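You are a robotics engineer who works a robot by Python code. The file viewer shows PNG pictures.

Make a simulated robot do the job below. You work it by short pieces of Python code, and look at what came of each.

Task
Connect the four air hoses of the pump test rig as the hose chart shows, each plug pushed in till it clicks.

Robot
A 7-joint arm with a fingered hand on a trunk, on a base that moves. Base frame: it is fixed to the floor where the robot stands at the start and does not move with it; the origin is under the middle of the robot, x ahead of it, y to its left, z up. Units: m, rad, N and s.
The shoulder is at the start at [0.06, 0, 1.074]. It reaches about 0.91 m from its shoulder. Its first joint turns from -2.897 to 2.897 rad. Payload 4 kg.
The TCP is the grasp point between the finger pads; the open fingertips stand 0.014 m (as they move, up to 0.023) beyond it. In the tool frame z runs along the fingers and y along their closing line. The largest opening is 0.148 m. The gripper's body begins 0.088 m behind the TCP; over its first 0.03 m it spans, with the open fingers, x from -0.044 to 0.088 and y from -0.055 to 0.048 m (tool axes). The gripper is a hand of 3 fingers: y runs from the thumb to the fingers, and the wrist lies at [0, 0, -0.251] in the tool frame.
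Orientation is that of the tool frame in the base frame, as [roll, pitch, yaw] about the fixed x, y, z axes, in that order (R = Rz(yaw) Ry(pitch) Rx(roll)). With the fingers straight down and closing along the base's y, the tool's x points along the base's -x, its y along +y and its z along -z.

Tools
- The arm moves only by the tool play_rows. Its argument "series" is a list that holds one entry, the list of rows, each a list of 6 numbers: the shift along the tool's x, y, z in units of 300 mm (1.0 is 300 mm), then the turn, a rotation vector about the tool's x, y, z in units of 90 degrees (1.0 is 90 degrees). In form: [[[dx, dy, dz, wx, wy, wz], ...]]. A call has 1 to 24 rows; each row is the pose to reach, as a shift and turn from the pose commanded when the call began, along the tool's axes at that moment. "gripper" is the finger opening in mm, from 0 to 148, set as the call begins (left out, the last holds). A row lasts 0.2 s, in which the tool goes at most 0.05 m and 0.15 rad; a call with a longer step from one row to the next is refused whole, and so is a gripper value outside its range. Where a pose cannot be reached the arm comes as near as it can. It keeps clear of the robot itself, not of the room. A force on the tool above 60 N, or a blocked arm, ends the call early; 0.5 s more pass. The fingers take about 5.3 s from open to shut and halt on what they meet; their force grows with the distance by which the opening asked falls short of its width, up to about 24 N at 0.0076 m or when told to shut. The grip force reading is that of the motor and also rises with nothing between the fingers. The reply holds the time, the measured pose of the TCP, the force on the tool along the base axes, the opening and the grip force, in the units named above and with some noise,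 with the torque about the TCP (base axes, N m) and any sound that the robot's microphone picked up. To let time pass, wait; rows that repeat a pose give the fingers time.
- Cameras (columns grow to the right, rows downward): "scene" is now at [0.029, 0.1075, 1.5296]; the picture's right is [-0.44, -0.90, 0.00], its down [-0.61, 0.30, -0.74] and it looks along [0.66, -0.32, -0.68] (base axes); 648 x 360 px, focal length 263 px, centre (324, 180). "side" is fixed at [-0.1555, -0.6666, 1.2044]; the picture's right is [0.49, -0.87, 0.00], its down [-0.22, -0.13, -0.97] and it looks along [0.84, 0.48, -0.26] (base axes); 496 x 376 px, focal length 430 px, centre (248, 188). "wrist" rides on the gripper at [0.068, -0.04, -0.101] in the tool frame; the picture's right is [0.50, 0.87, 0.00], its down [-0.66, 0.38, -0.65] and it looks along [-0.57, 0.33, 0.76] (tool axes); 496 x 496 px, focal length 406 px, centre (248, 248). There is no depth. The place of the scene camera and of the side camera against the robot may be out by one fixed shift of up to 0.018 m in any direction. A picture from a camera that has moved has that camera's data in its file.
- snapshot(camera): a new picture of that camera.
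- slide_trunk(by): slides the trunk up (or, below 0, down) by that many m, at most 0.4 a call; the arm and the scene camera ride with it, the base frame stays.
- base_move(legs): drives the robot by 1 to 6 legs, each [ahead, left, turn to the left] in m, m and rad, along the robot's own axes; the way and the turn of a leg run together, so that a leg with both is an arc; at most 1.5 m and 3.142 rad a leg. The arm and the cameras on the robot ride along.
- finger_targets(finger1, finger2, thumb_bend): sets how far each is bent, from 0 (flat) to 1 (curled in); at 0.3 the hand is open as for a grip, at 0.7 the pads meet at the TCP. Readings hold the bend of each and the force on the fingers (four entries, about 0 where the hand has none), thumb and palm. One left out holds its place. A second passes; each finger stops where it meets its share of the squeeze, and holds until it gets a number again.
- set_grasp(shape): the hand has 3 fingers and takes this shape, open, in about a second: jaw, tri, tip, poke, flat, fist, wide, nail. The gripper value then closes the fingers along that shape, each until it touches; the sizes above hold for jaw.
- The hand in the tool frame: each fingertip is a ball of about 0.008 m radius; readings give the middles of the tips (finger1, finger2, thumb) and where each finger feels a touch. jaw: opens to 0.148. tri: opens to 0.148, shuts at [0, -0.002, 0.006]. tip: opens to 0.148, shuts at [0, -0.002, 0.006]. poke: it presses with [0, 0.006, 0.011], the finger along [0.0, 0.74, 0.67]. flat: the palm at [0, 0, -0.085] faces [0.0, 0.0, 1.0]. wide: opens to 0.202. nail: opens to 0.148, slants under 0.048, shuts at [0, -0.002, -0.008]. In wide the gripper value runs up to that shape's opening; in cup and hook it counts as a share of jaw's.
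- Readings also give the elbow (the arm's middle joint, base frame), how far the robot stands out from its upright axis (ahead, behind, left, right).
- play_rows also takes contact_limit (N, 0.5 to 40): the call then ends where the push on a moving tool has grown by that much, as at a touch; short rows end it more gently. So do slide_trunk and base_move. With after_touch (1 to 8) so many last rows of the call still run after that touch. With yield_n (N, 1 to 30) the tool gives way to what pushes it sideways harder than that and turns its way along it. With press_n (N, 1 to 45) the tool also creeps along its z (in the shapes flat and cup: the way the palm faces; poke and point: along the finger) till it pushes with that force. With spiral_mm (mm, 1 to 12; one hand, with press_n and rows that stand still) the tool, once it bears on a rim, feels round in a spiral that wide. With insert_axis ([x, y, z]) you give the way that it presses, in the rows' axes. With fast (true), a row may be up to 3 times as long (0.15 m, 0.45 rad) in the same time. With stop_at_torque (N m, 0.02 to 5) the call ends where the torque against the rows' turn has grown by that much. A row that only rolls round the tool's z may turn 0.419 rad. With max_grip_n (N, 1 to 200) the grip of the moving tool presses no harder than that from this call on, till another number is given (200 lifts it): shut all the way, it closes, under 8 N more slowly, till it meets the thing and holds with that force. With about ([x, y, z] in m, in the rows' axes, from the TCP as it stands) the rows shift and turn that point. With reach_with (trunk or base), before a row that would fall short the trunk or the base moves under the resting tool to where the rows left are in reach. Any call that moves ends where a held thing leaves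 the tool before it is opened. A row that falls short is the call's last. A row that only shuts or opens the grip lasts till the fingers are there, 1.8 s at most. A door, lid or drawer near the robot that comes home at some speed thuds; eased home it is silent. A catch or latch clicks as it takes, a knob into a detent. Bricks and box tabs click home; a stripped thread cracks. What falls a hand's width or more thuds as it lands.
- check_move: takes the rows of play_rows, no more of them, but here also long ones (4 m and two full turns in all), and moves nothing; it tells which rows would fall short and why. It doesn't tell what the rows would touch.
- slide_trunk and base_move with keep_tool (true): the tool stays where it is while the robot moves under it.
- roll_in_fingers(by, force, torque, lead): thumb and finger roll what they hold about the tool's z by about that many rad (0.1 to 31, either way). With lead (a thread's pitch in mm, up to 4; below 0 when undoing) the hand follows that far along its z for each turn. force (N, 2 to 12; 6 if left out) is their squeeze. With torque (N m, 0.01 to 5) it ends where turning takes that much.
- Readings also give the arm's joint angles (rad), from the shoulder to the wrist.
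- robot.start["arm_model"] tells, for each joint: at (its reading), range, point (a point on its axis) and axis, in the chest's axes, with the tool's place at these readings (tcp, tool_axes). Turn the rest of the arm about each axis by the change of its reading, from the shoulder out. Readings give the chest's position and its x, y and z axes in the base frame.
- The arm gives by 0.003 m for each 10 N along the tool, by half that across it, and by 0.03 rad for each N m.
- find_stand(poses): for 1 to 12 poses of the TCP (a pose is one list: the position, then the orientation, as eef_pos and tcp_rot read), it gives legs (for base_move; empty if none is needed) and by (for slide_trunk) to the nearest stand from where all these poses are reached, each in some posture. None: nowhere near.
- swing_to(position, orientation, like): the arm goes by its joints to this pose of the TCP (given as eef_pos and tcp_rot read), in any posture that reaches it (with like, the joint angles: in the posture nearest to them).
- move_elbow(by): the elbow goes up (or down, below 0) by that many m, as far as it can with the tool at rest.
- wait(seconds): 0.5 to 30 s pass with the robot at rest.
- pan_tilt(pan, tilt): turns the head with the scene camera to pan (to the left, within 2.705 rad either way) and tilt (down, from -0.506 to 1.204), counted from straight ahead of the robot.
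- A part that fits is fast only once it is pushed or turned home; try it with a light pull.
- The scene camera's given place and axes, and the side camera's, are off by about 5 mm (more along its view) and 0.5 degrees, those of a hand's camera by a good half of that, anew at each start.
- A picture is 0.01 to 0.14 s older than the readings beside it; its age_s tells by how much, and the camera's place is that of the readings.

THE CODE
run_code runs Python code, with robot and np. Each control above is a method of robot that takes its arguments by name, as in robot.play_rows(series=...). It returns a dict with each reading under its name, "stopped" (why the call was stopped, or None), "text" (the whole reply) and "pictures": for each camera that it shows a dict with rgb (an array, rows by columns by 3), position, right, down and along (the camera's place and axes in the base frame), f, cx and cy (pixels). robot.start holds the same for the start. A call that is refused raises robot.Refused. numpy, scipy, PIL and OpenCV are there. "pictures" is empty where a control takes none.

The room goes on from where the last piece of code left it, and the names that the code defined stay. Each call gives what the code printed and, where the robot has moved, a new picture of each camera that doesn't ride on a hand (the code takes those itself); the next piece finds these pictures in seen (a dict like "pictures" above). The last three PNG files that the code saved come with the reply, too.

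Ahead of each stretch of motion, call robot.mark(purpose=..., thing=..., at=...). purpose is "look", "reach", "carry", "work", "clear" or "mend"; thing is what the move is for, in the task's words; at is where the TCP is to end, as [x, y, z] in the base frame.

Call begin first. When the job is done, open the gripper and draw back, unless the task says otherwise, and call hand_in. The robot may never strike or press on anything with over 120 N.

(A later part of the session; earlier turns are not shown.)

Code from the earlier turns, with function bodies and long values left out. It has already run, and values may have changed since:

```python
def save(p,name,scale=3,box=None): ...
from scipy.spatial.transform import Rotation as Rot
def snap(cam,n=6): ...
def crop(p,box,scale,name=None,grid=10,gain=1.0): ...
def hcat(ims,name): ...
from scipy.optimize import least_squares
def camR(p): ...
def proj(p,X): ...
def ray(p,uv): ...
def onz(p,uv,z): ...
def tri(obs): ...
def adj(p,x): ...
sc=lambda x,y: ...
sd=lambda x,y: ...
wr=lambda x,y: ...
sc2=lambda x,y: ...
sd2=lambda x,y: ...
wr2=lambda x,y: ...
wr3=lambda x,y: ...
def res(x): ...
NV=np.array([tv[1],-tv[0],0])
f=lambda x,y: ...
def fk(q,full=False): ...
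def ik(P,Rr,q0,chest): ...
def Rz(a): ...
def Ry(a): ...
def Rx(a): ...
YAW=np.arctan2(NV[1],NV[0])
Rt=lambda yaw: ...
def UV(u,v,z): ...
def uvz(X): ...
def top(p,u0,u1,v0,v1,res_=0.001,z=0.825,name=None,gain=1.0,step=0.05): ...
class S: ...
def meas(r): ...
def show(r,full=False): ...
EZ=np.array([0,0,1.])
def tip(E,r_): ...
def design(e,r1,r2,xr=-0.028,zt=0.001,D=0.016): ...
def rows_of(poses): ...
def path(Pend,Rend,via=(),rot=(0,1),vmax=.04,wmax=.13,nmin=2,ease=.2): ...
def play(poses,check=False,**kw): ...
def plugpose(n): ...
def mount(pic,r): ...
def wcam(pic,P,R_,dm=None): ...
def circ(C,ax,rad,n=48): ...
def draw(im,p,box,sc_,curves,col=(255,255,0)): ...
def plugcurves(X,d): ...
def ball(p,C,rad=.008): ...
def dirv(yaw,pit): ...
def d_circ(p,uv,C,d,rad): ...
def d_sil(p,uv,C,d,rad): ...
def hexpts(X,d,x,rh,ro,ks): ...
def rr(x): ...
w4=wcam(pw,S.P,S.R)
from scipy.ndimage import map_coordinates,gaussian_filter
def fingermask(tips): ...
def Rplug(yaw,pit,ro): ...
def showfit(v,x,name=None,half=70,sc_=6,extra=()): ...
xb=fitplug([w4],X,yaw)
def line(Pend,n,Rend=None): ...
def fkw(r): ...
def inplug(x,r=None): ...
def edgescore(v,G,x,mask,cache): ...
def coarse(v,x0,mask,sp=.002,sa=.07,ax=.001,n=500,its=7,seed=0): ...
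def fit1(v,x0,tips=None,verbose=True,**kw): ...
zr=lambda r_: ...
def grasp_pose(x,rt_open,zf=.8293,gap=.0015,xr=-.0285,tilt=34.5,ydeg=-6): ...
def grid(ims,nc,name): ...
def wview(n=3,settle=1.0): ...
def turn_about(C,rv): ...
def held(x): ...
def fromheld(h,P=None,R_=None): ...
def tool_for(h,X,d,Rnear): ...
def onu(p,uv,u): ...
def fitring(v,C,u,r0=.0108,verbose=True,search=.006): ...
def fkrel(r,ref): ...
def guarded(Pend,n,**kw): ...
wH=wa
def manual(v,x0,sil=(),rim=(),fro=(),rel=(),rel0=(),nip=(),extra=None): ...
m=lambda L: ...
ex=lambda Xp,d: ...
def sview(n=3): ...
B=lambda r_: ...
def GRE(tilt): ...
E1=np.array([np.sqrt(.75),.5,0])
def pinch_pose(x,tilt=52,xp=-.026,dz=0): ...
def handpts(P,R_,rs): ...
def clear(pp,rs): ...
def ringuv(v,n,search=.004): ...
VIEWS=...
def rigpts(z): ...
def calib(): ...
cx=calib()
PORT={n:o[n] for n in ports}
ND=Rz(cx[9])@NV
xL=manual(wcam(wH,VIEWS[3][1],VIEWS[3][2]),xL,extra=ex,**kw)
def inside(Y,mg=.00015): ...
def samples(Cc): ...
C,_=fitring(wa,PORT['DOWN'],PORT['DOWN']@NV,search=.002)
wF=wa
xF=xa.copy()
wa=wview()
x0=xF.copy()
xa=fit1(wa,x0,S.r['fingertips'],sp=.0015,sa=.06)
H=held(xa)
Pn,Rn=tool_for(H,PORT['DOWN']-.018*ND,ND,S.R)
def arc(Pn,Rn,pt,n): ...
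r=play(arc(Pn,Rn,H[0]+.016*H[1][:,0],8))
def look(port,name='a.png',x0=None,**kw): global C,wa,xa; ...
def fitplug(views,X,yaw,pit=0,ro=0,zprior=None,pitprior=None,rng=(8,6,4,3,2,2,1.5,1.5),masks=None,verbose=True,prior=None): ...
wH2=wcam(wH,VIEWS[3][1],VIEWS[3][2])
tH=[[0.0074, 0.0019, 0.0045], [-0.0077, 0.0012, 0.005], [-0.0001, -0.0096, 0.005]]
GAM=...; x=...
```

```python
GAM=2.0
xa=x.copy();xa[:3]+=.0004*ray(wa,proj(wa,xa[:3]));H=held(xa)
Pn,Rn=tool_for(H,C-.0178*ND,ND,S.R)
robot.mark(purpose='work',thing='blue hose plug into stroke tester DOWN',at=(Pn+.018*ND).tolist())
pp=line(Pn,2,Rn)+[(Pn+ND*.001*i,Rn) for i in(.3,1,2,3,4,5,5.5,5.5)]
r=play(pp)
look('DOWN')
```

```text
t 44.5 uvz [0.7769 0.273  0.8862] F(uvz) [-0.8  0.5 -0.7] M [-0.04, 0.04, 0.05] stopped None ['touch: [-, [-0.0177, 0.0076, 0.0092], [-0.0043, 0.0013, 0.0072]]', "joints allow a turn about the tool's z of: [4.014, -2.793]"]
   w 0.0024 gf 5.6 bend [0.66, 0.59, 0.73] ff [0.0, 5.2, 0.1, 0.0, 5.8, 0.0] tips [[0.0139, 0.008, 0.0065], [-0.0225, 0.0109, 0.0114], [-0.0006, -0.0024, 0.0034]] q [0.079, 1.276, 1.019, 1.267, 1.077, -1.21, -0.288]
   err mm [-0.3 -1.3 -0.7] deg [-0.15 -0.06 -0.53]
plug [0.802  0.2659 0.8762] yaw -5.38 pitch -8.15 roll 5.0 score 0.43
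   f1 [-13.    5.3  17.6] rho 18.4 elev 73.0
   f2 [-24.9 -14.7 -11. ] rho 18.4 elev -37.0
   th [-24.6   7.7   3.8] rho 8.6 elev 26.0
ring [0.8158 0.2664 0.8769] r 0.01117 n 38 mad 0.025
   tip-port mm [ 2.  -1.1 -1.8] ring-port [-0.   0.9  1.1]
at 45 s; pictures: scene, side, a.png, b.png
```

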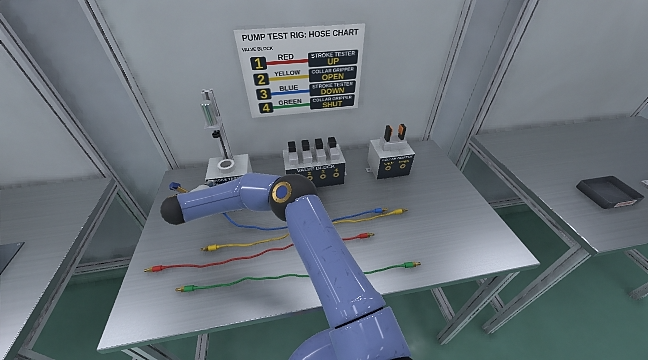

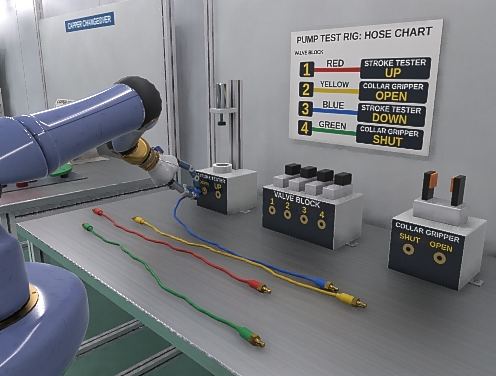

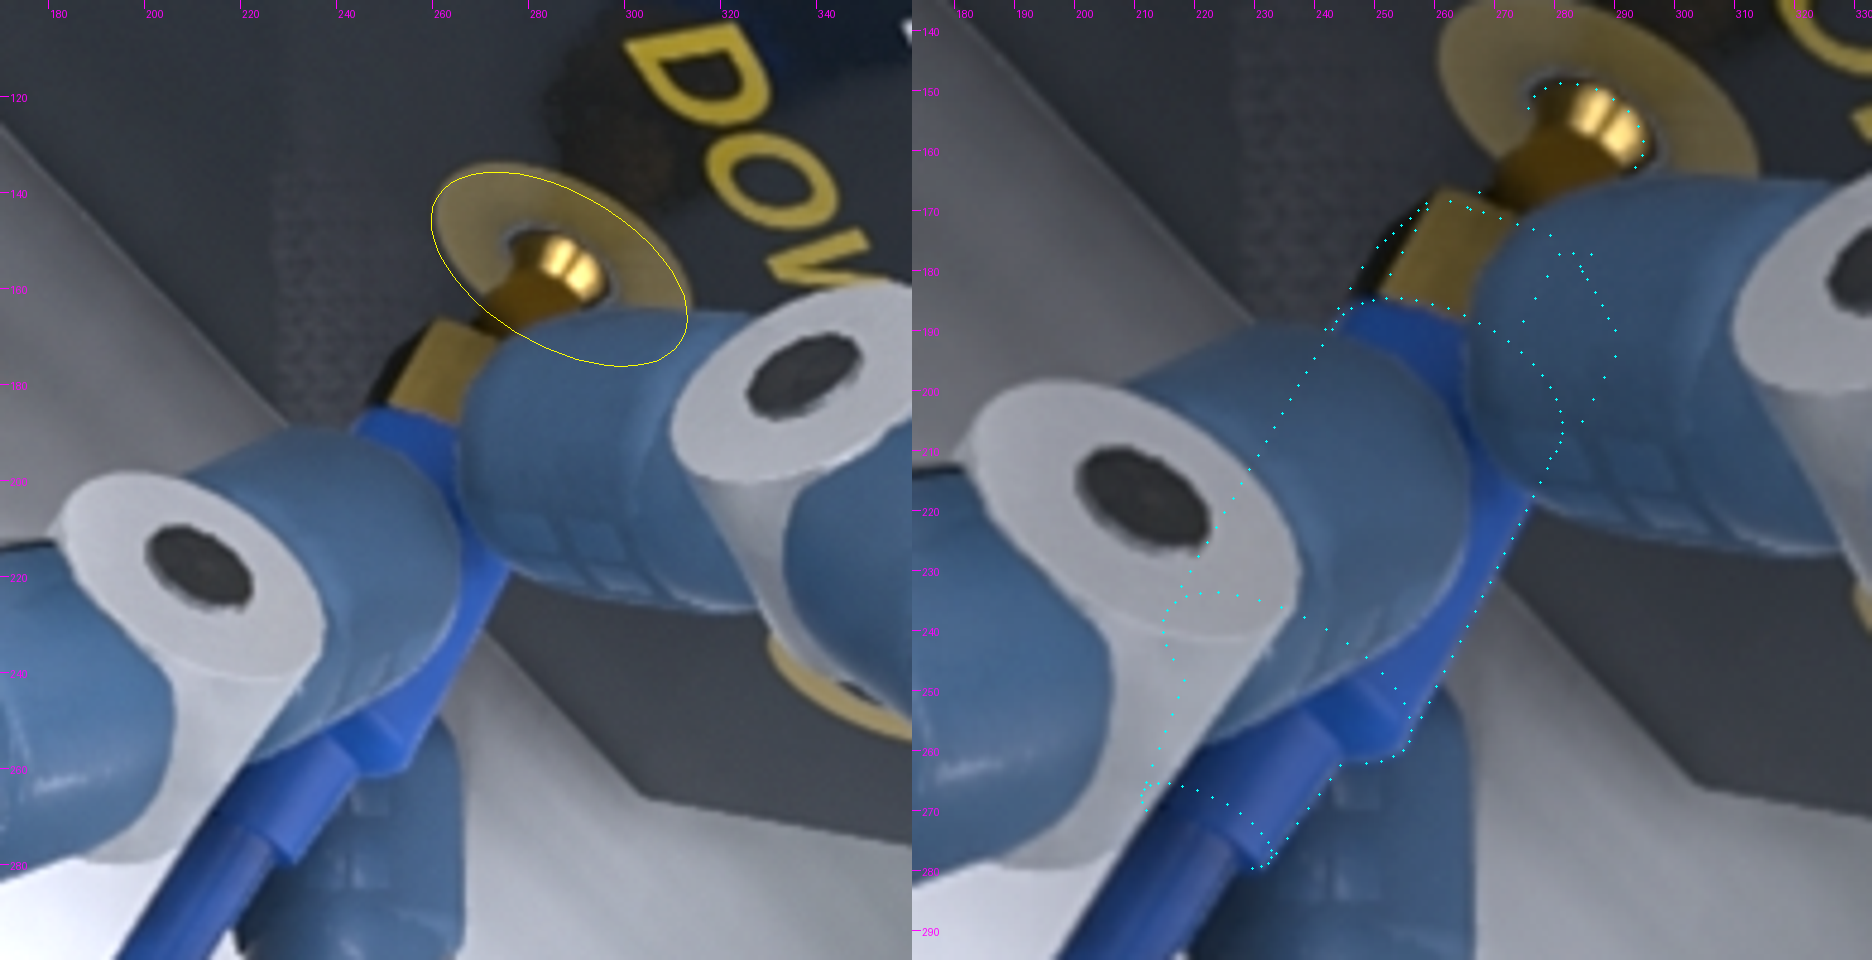

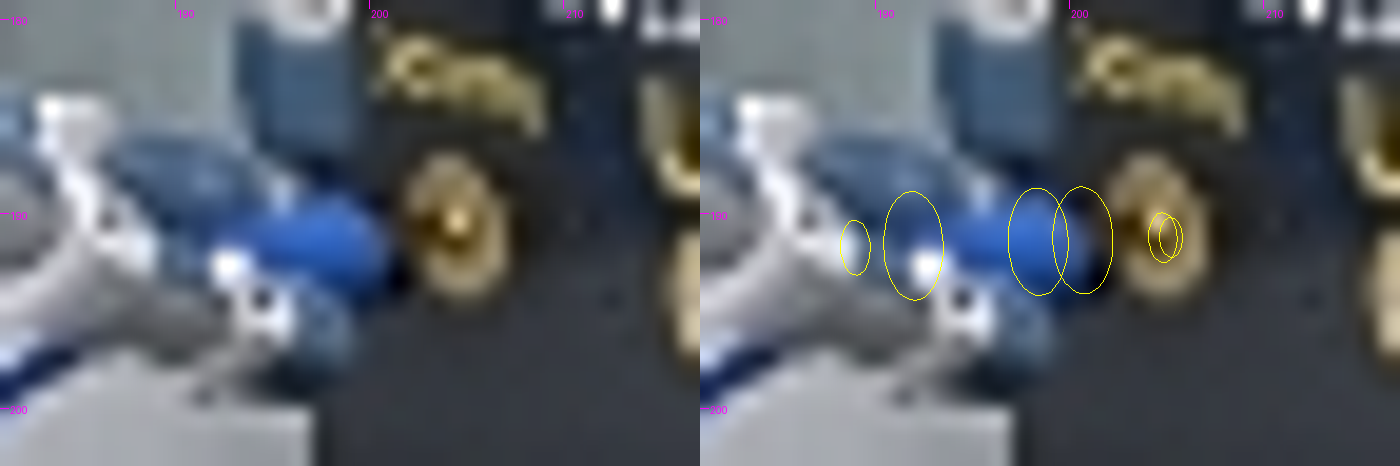

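```python
_samples=samples;XMAX=1.
def samples(Cc):
    p,t=_samples(Cc);ok=p[:,0]<XMAX;return p[ok],t[ok]
_look=look
def look(port,**kw):
    global XMAX
    XMAX=(PORT[port]-fromheld(H)[:3])@ND-.001
    try:_look(port,**kw)
    finally: XMAX=1.
S.ref=(S.P.copy(),S.R.copy(),S.r)
r=guarded(S.P+.012*ND,10,contact_limit=2.5)
look('DOWN')
```

```text
t 46.0 uvz [0.7785 0.2731 0.8851] F(uvz) [-1.   0.6 -0.4] M [0.01, -0.02, -0.01] stopped stopped in row 4: the force on the tool changed by as much as was asked; the commanded pose now lies on the row's line, as far along as the tool got ['touch: [-, [-0.019, 0.0072, 0.0097], [-0.0043, 0.001, 0.0064]]', "joints allow a turn about the tool's z of: [4.014, -2.793]", "stopped in row 4: the force on the tool changed by as much as was asked; the commanded pose now lies on the row's line, as far along as the tool got"]
   w 0.0024 gf 5.1 bend [0.66, 0.59, 0.73] ff [0.1, 5.1, 0.0, 0.1, 5.5, 0.0] tips [[0.0139, 0.008, 0.0065], [-0.0225, 0.0109, 0.0114], [-0.0006, -0.0024, 0.0034]] q [0.075, 1.279, 1.016, 1.257, 1.079, -1.204, -0.293]
   err mm [-10.7  -1.2  -1.8] deg [-0.08 -0.16 -0.58]
   fk pose [0.7787 0.2754 0.8859] trunk [-0.509, 0.081]
plug [0.8047 0.2664 0.8774] yaw 1.75 pitch 1.24 roll 5.6 score 0.57
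   f1 [-10.5   6.1  18.2] rho 19.2 elev 71.0
   f2 [-29.2 -11.8  -8. ] rho 14.3 elev -34.0
   th [-23.7  10.1   6.5] rho 12.0 elev 33.0
ring [0.8158 0.2658 0.8768] r 0.01128 n 18 mad 0.011
   tip-port mm [4.9 1.4 2.1] ring-port [-0.   0.3  1. ]
at 46 s; pictures: scene, side, a.png, b.png
```

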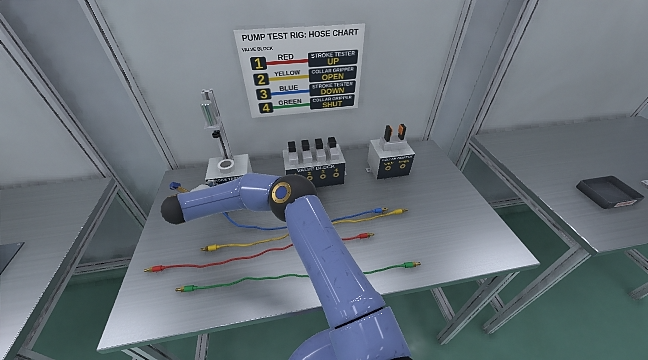

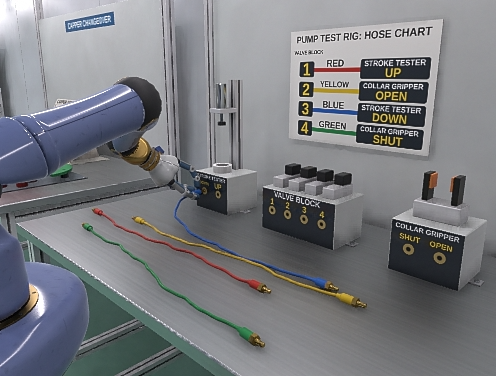

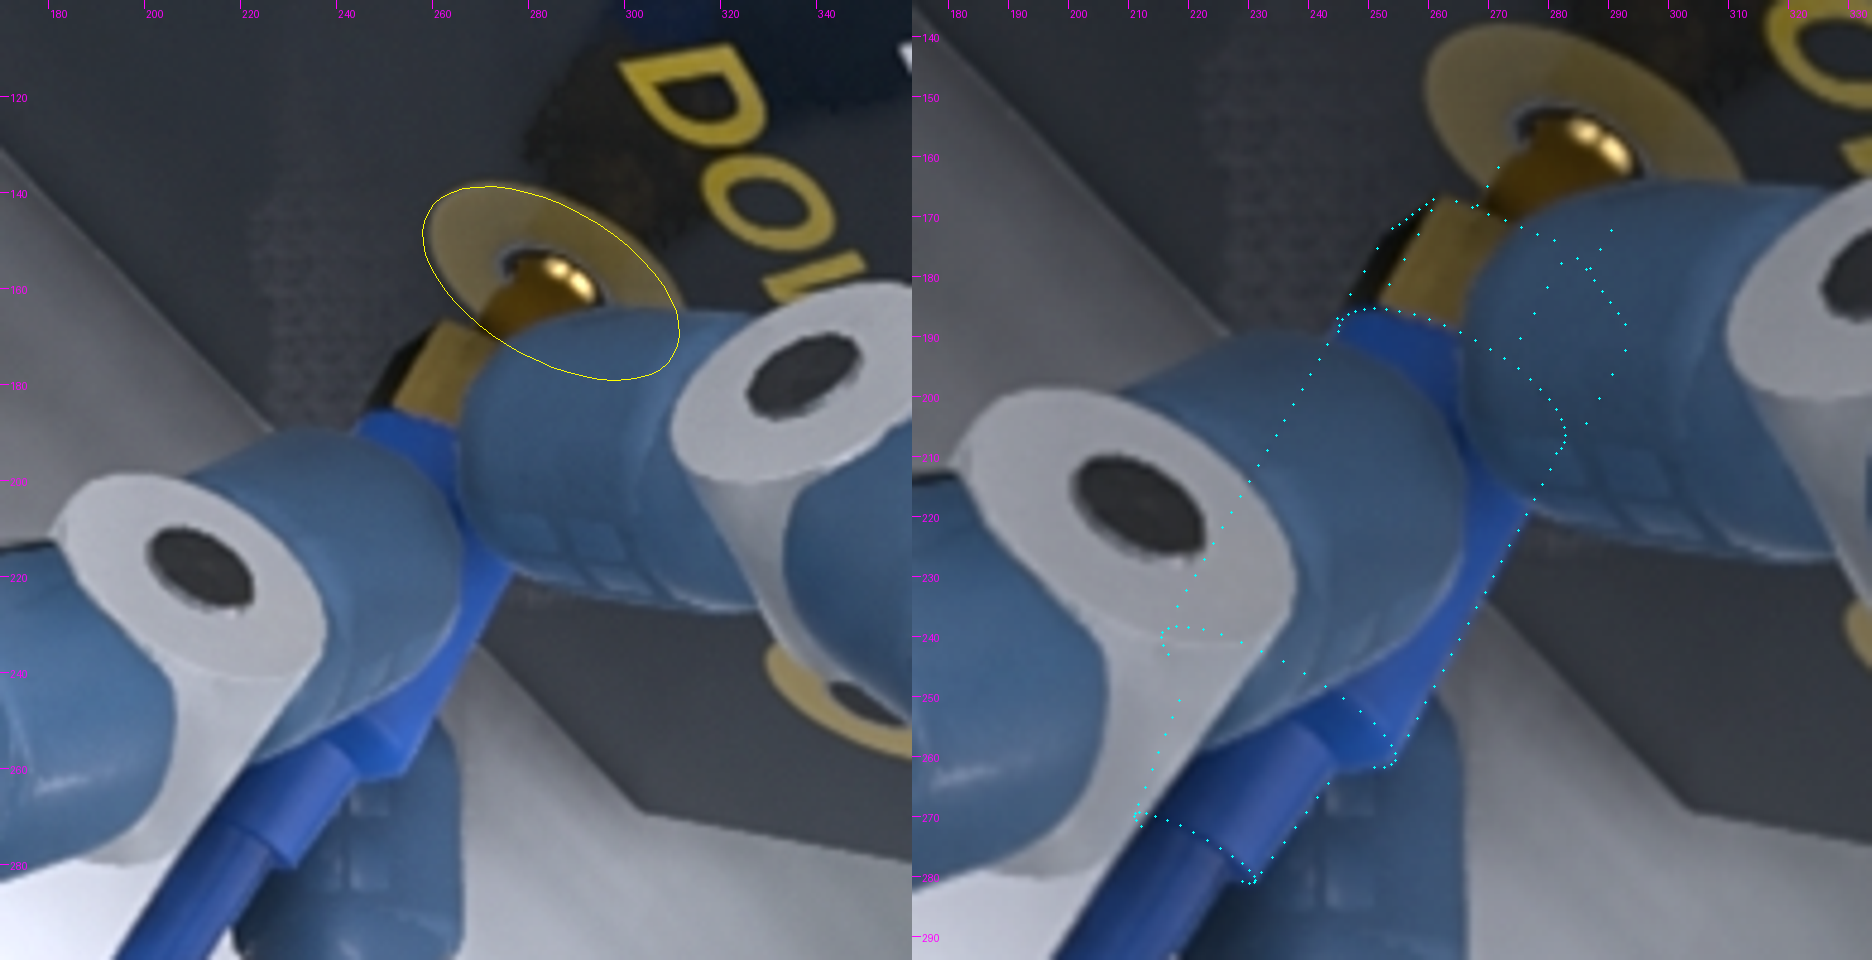

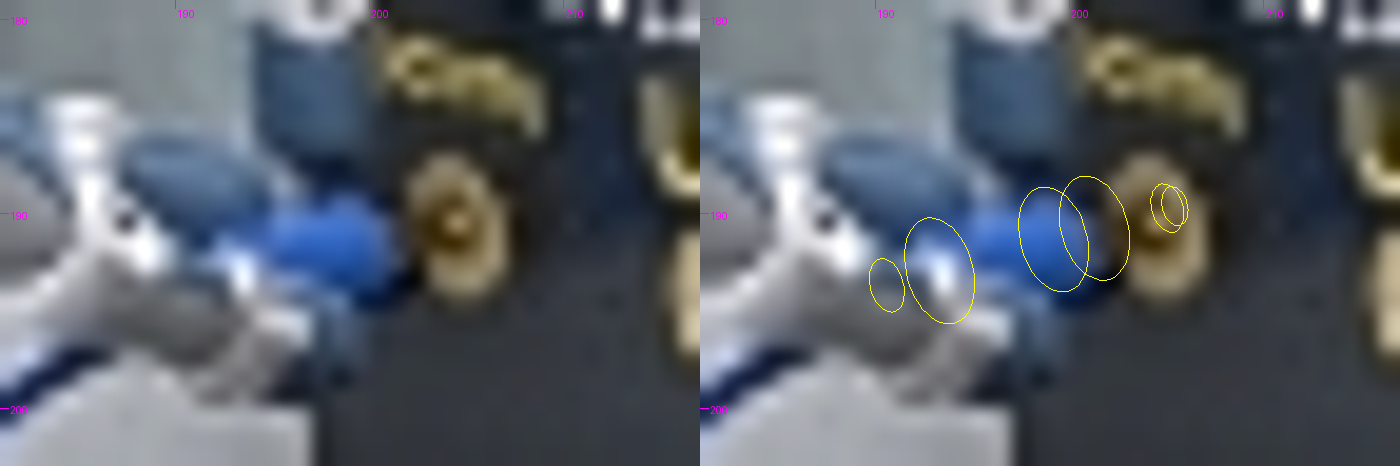

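```python
def push(d,n,hold=3,**kw):
    Pe=S.P+(d*ND if np.isscalar(d) else d);pp=line(Pe,n);r=play(pp+[pp[-1]]*hold,**kw)
    if 'mean force' in r: print('   mean F uvz',uvz(np.array(r['mean force'])).round(2))
    return r
r=push(.004,4)
look('DOWN')
```

```text
t 47.4 uvz [0.78   0.2736 0.8868] F(uvz) [-5.2 -0.1 -0.3] M [0.01, 0.04, 0.0] stopped None ['mean force: [-4.53, 1.56, -0.34]', 'touch: [-, [-0.0183, 0.0071, 0.0086], [-0.0032, -0.0002, 0.0074]]', "joints allow a turn about the tool's z of: [4.014, -2.793]"]
   w 0.0024 gf 5.4 bend [0.66, 0.59, 0.73] ff [0.1, 5.0, 0.0, 0.0, 5.4, 0.1] tips [[0.0139, 0.008, 0.0065], [-0.0228, 0.0105, 0.0106], [-0.0006, -0.0024, 0.0034]] q [0.075, 1.281, 1.016, 1.246, 1.084, -1.201, -0.302]
   err mm [-2.7 -0.6 -0.1] deg [-0.08  0.13 -0.43]
   mean F uvz [-4.78  0.31 -0.34]
plug [0.8078 0.2664 0.8769] yaw 2.01 pitch 0.97 roll 6.9 score 0.59
   f1 [-9.6  6.2 18.6] rho 19.6 elev 72.0
   f2 [-29.2 -11.3  -7.5] rho 13.6 elev -33.0
   th [-22.8  10.2   6.9] rho 12.3 elev 34.0
   tip-port mm [8.  1.5 1.5] ring-port [0. 0. 0.]
at 47 s; pictures: scene, side, a.png, b.png
```

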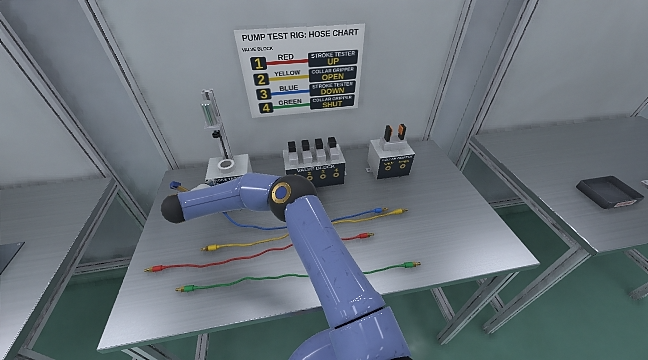

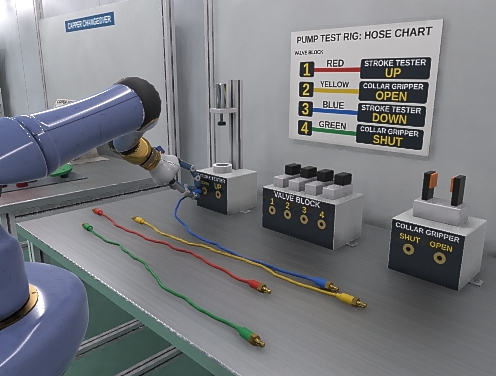

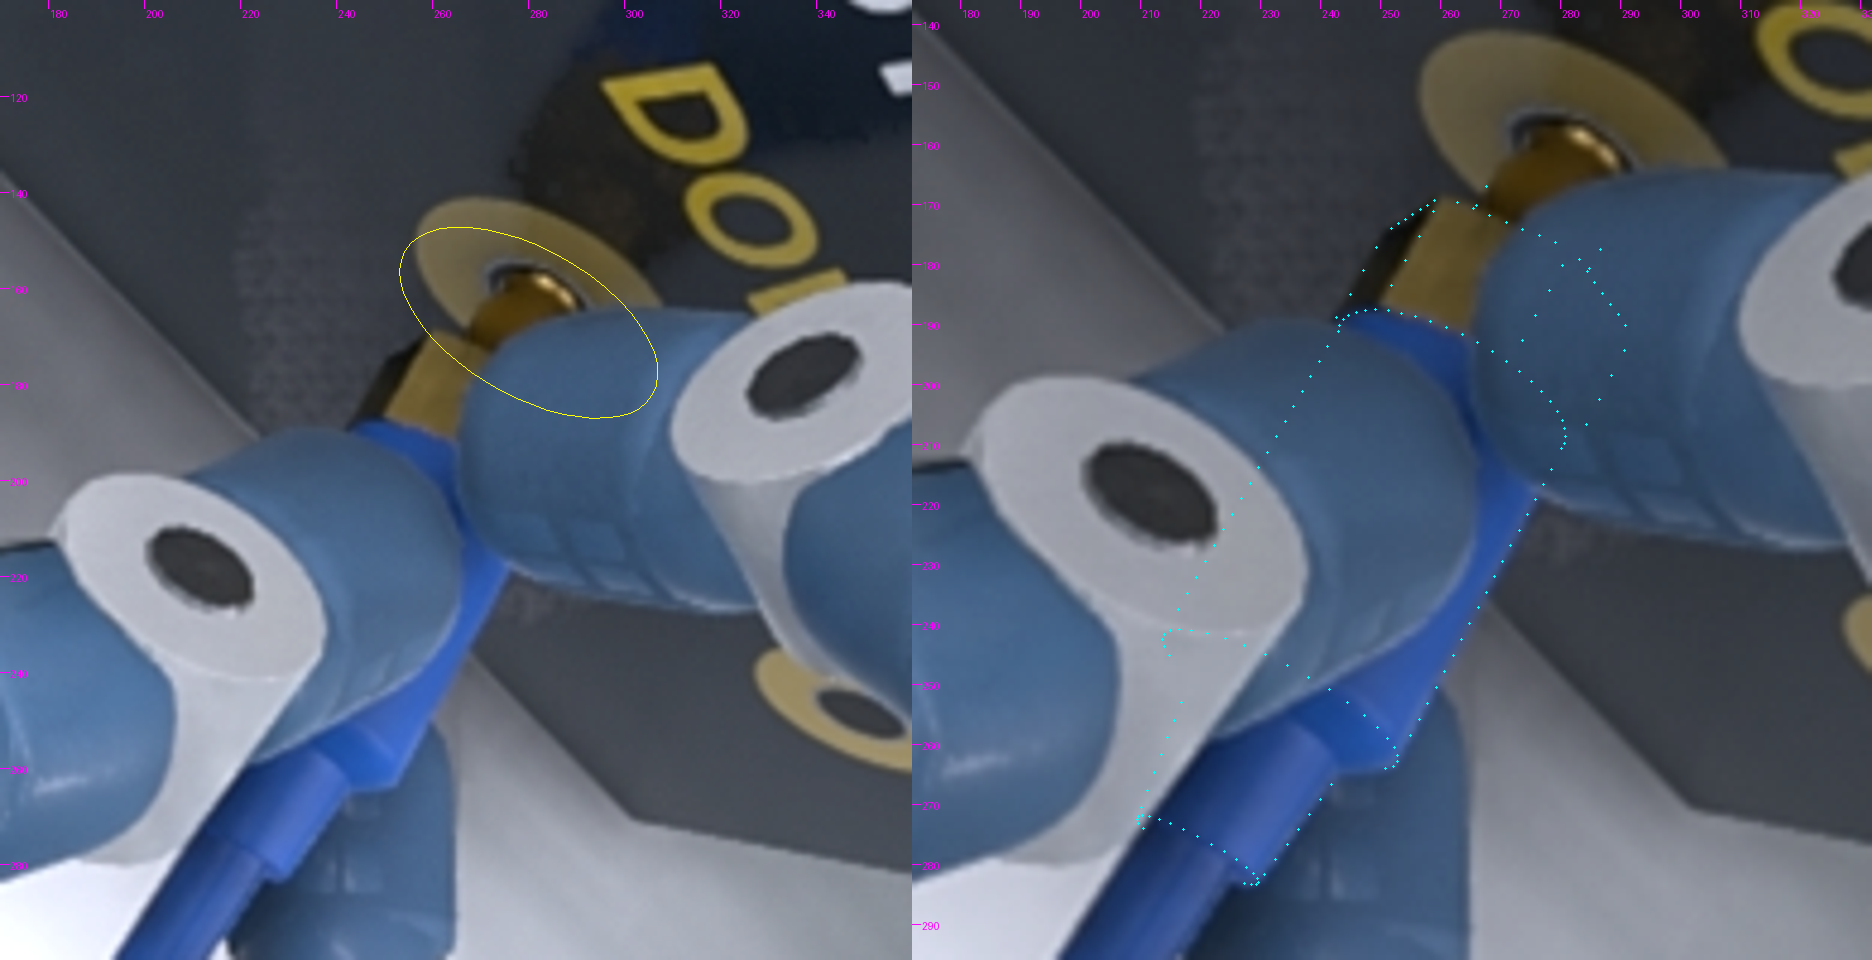

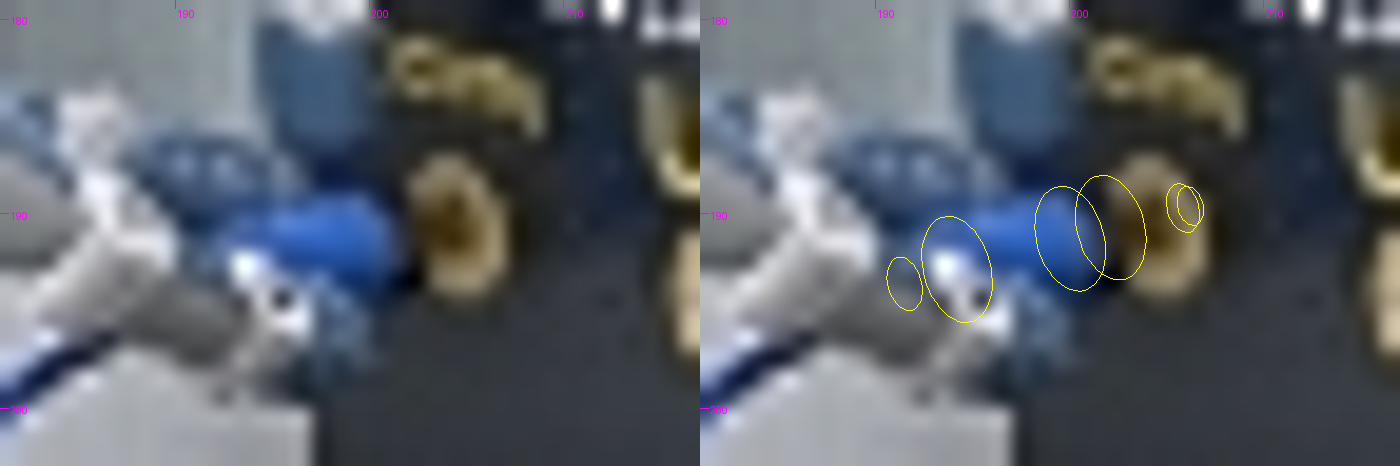

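```python
H=held(xa)
r=push(0.,1,hold=4,max_grip_n=16)
look('DOWN')
```

```text
t 48.3 uvz [0.7829 0.2716 0.8856] F(uvz) [-1.1 -1.4 -0.2] M [-0.03, 0.06, -0.01] stopped stopped in row 4: the held thing left the tool; the commanded pose is now the measured one ['mean force: [-2.68, -0.37, -0.38]', 'touch: [-, [-0.0151, 0.0039, 0.0091], [-0.0039, -0.0078, 0.0086]]', "joints allow a turn about the tool's z of: [4.014, -2.793]", 'stopped in row 4: the held thing left the tool; the commanded pose is now the measured one']
   w 0.0094 gf 2.4 bend [0.66, 0.61, 0.7] ff [0.0, 2.9, 0.1, 0.0, 1.4, 0.0] tips [[0.0139, 0.008, 0.0065], [-0.02, 0.0079, 0.0105], [0.0, -0.0123, 0.0084]] q [0.075, 1.281, 1.016, 1.243, 1.082, -1.199, -0.304]
   err mm [ 0.2 -2.6 -1.3] deg [-0.12 -0.11 -0.53]
   mean F uvz [-2.49 -1.06 -0.38]
plug [0.8059 0.2662 0.8788] yaw 5.64 pitch -1.15 roll 30.3 score 0.39
   f1 [-8.   6.8 16.5] rho 17.8 elev 68.0
   f2 [-26.2  -6.1  -9.4] rho 11.2 elev -57.0
   th [-17.1  20.   -2.3] rho 20.1 elev -6.0
ring [0.8158 0.2386 0.8655] r 0.041 n 3 mad 0.0
   tip-port mm [6.1 2.3 2.7] ring-port [ -0.  -26.9 -10.2]
at 49 s; pictures: scene, side, a.png, b.png
```

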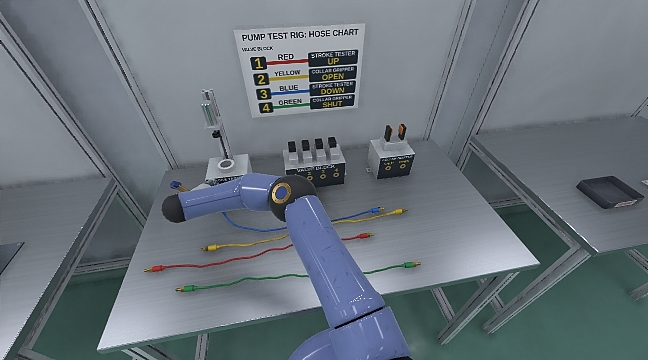

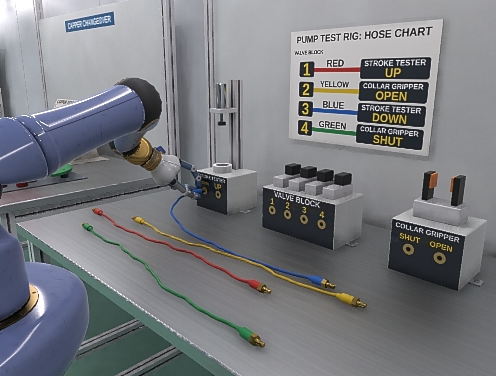

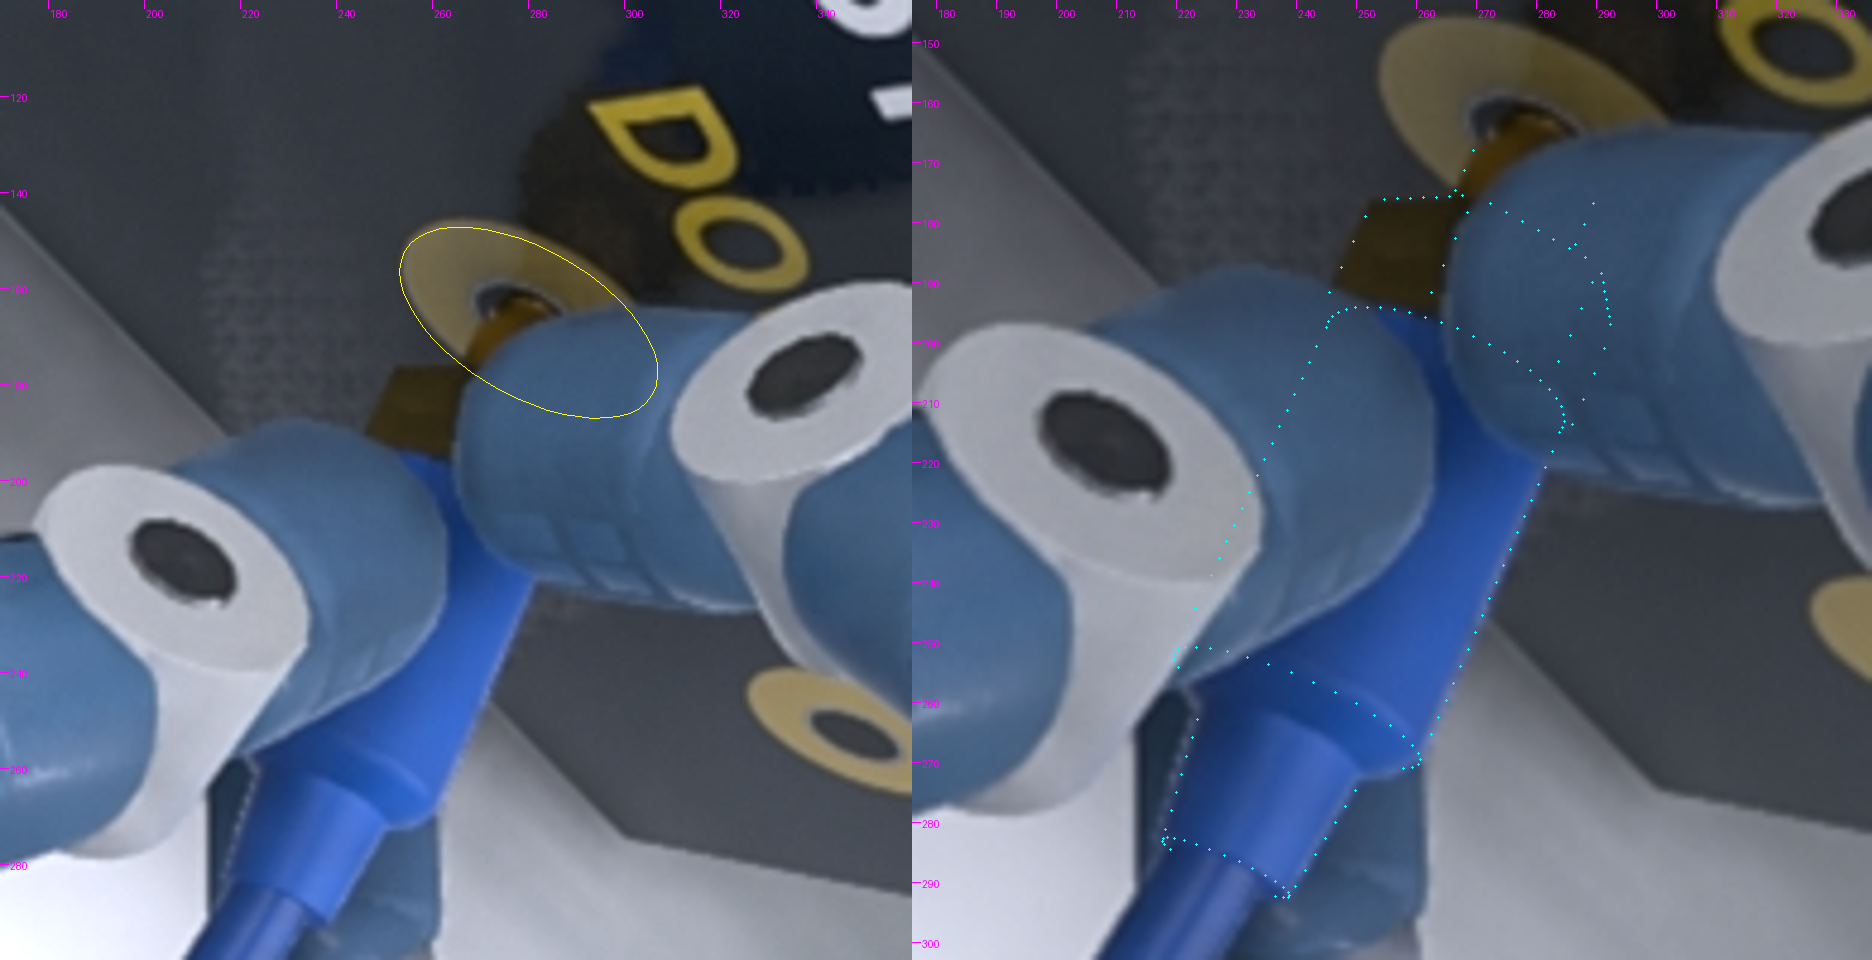

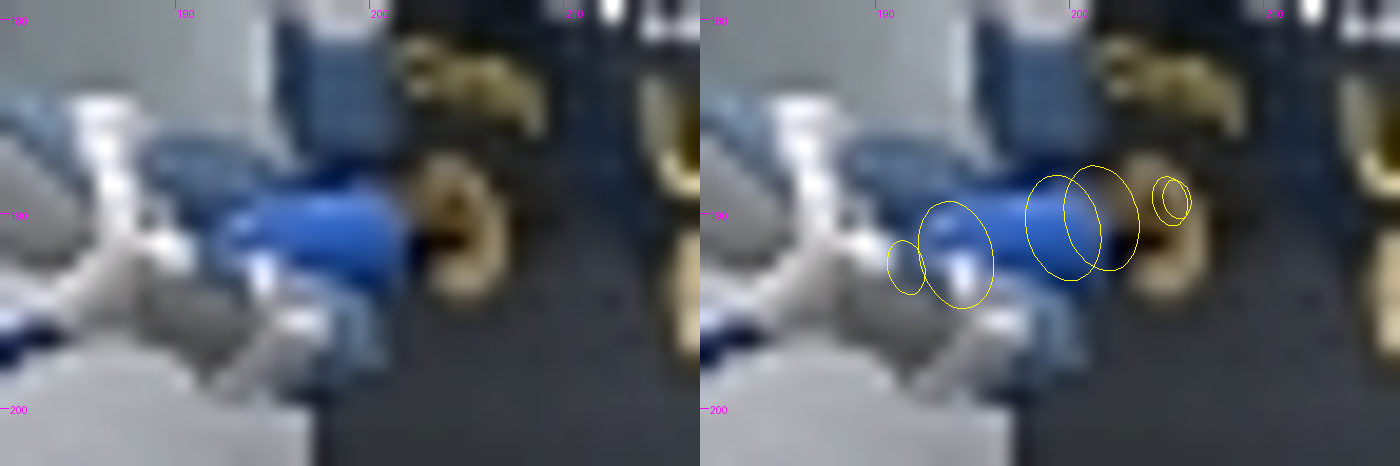

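```python
H=held(xa)
r=robot.wait(seconds=.5);show(r);print(uvz(np.array(r['mean force'])))
look('DOWN')
```

```text
t 49.4 uvz [0.7833 0.2722 0.8851] F(uvz) [0.9 0.9 0.4] M [0.01, -0.01, 0.0] stopped None ['mean force: [1.33, 0.09, -0.15]', 'touch: [-, [-0.0179, 0.0076, 0.0049], [-0.0031, 0.0012, 0.0048]]']
   w 0.0031 gf 4.4 bend [0.66, 0.6, 0.72] ff [0.0, 3.7, 0.0, 0.0, 4.4, 0.0] tips [[0.0139, 0.008, 0.0065], [-0.0218, 0.0077, 0.0112], [0.0003, -0.0043, 0.0028]] q [0.075, 1.283, 1.014, 1.243, 1.079, -1.196, -0.302]
   err mm [ 0.6 -2.1 -1.8] deg [-0.05 -0.21 -0.47]
[ 1.2593  0.4372 -0.15  ]
plug [0.8058 0.2666 0.8786] yaw 4.73 pitch -1.47 roll 32.7 score 0.48
   f1 [-8.1  6.3 16.6] rho 17.8 elev 69.0
   f2 [-26.5  -7.4 -11.1] rho 13.4 elev -56.0
   th [-20.7  13.2   4.5] rho 13.9 elev 19.0
ring [0.8158 0.2668 0.8771] r 0.01079 n 5 mad 0.024
   tip-port mm [6.  2.4 2.5] ring-port [-0.   1.2  1.4]
at 49 s; pictures: scene, side, a.png, b.png
```

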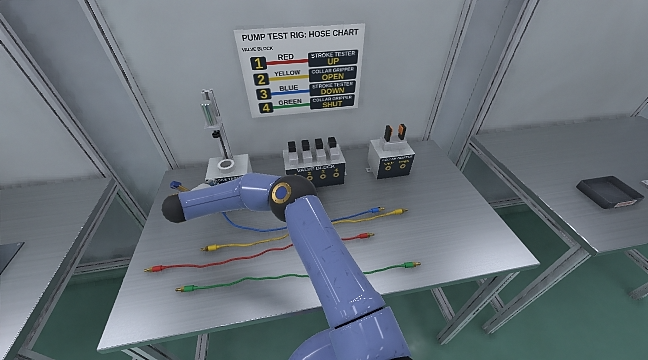

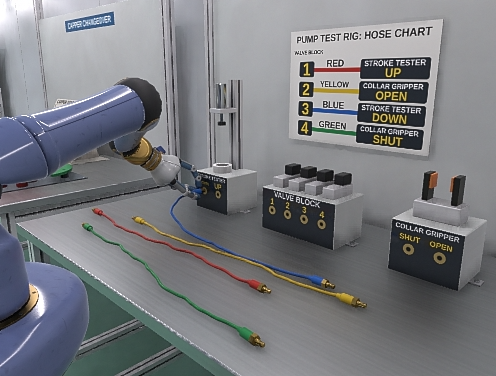

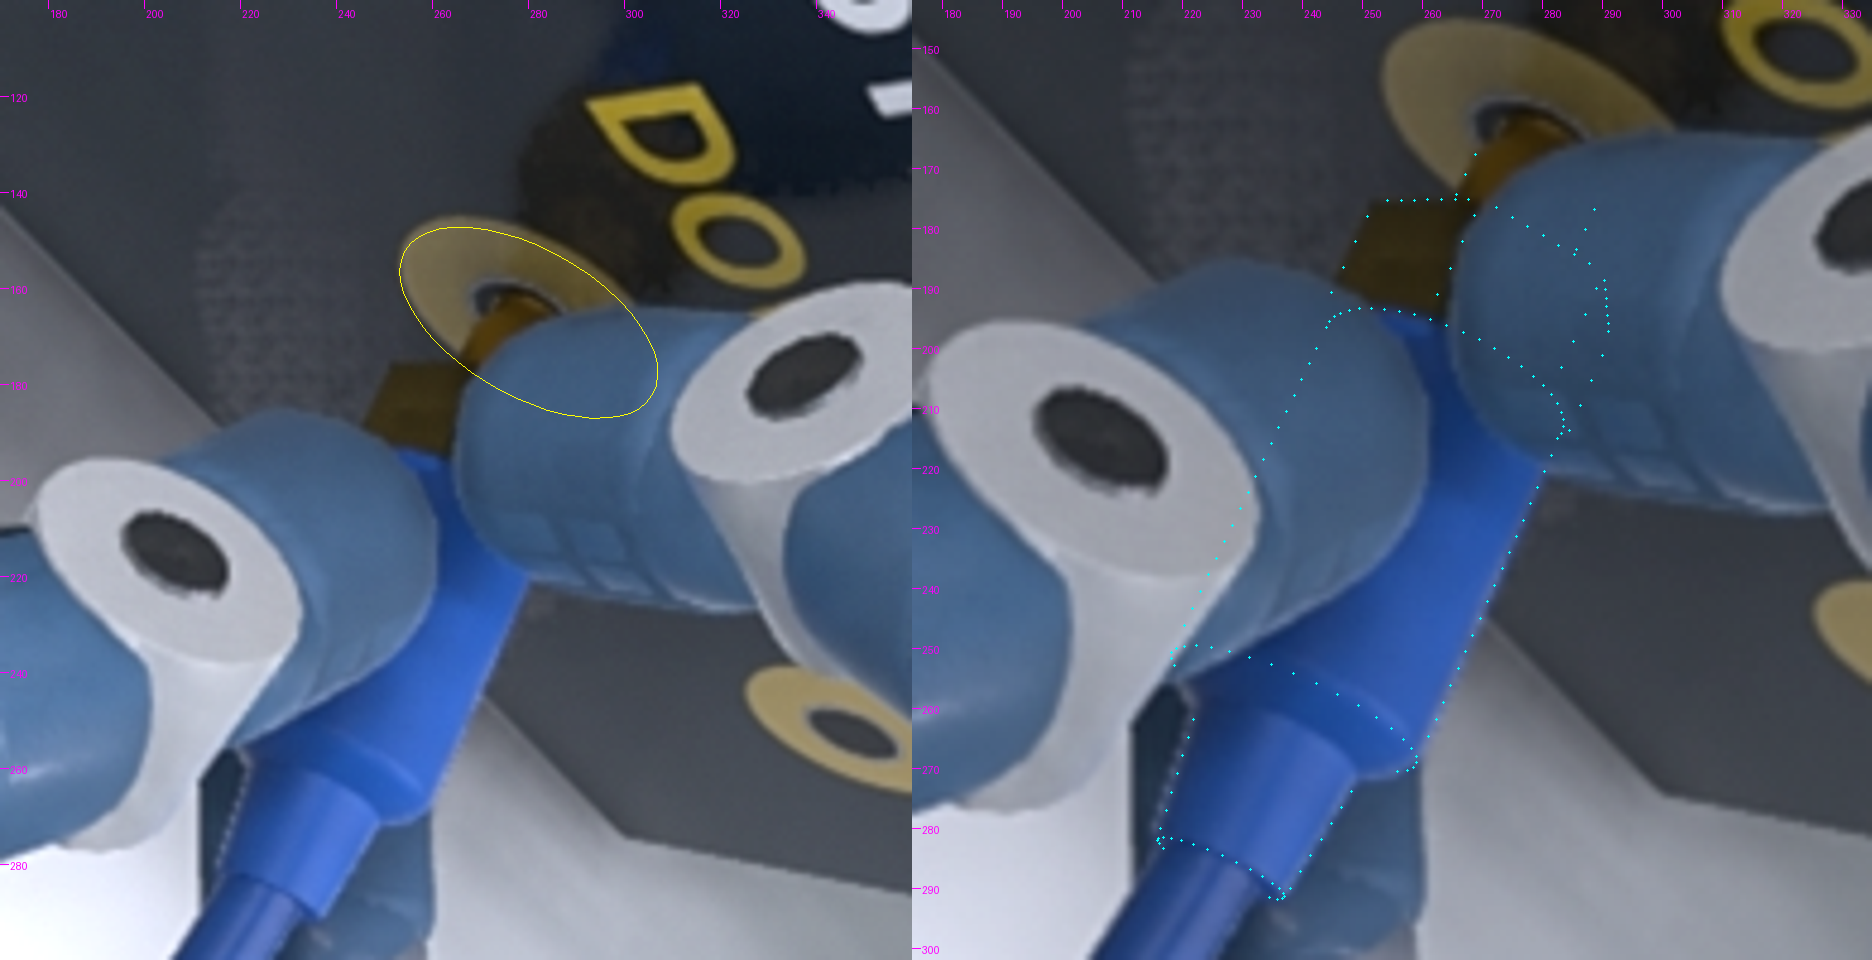

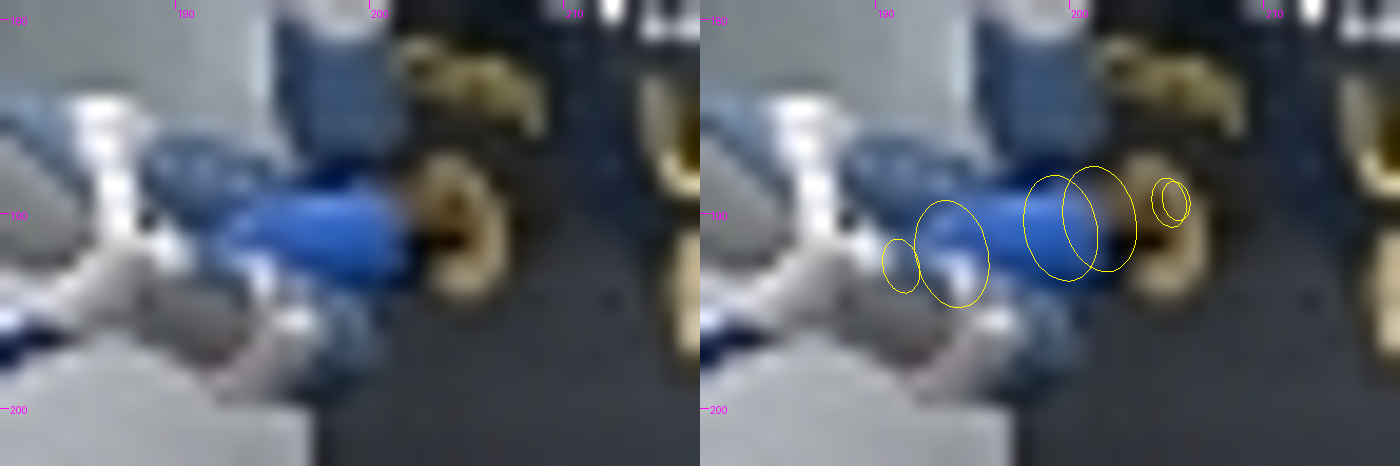

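```python
S.P=S.P+UV(0.0004,-.0015,-.0010)   # the commanded pose was reset to the measured one
xs=np.r_[PORT['DOWN']-.0105*ND,YAW+cx[9]+np.radians(2),np.radians(2),0]
def pinch_pose(x,tilt=52,xp=-.026,dz=0,r_=.0185):
    Rp=Rplug(x[3],x[4],0);R_=Rp@GRE(tilt);return x[:3]+Rp@[xp,0,dz]-R_@(-E1*r_/2+EZ*.006),R_
Pn,Rn=pinch_pose(xs,60,xp=-.0425,r_=.0115)
print(uvz(S.P),uvz(Pn),np.degrees(uvz(Rot.from_matrix(Rn@S.R.T).as_rotvec())))
robot.mark(purpose='work',thing='blue hose plug into stroke tester DOWN',at=Pn.tolist())
pp=[(S.P,S.R)]*2+arc(Pn,Rn,EZ*.006,7)
r=play(pp,gripper=27)
H=held(np.r_[xs[:5],xa[5]])
look('DOWN',sp=.002,sa=.1)
```

```text
[0.7831 0.2728 0.8859] [0.7602 0.2638 0.8821] [ -0.4724 -10.462   10.0933]
t 52.5 uvz [0.7596 0.2638 0.8824] F(uvz) [-0.3  0.  -0.3] M [0.0, -0.03, 0.0] stopped None ["joints allow a turn about the tool's z of: [3.84, -6.283]"]
   w 0.0273 gf 0.1 bend [0.63, 0.63, 0.63] ff [0.0, 0.0, 0.0, 0.0, 0.0, 0.1] tips [[0.0197, 0.0103, 0.0068], [-0.0175, 0.0107, 0.0052], [0.0005, -0.0208, 0.0056]] q [0.169, 1.216, 0.929, 1.578, 0.763, -1.166, -0.04]
   err mm [-0.6  0.1  0.3] deg [-0.16  0.03 -0.45]
plug [0.8048 0.2662 0.8761] yaw 1.42 pitch 2.7 roll 33.9 score 0.66
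   f1 [-27.1  -0.2  23.8] rho 23.8 elev 90.0
   f2 [-44.6 -19.3  -2.9] rho 19.5 elev -9.0
   th [-44.8  17.   -3.2] rho 17.3 elev -11.0
ring [0.8158 0.2661 0.8765] r 0.01108 n 68 mad 0.048
   tip-port mm [5.  1.1 1.1] ring-port [-0.   0.6  0.7]
at 52 s; pictures: scene, side, a.png, b.png
```

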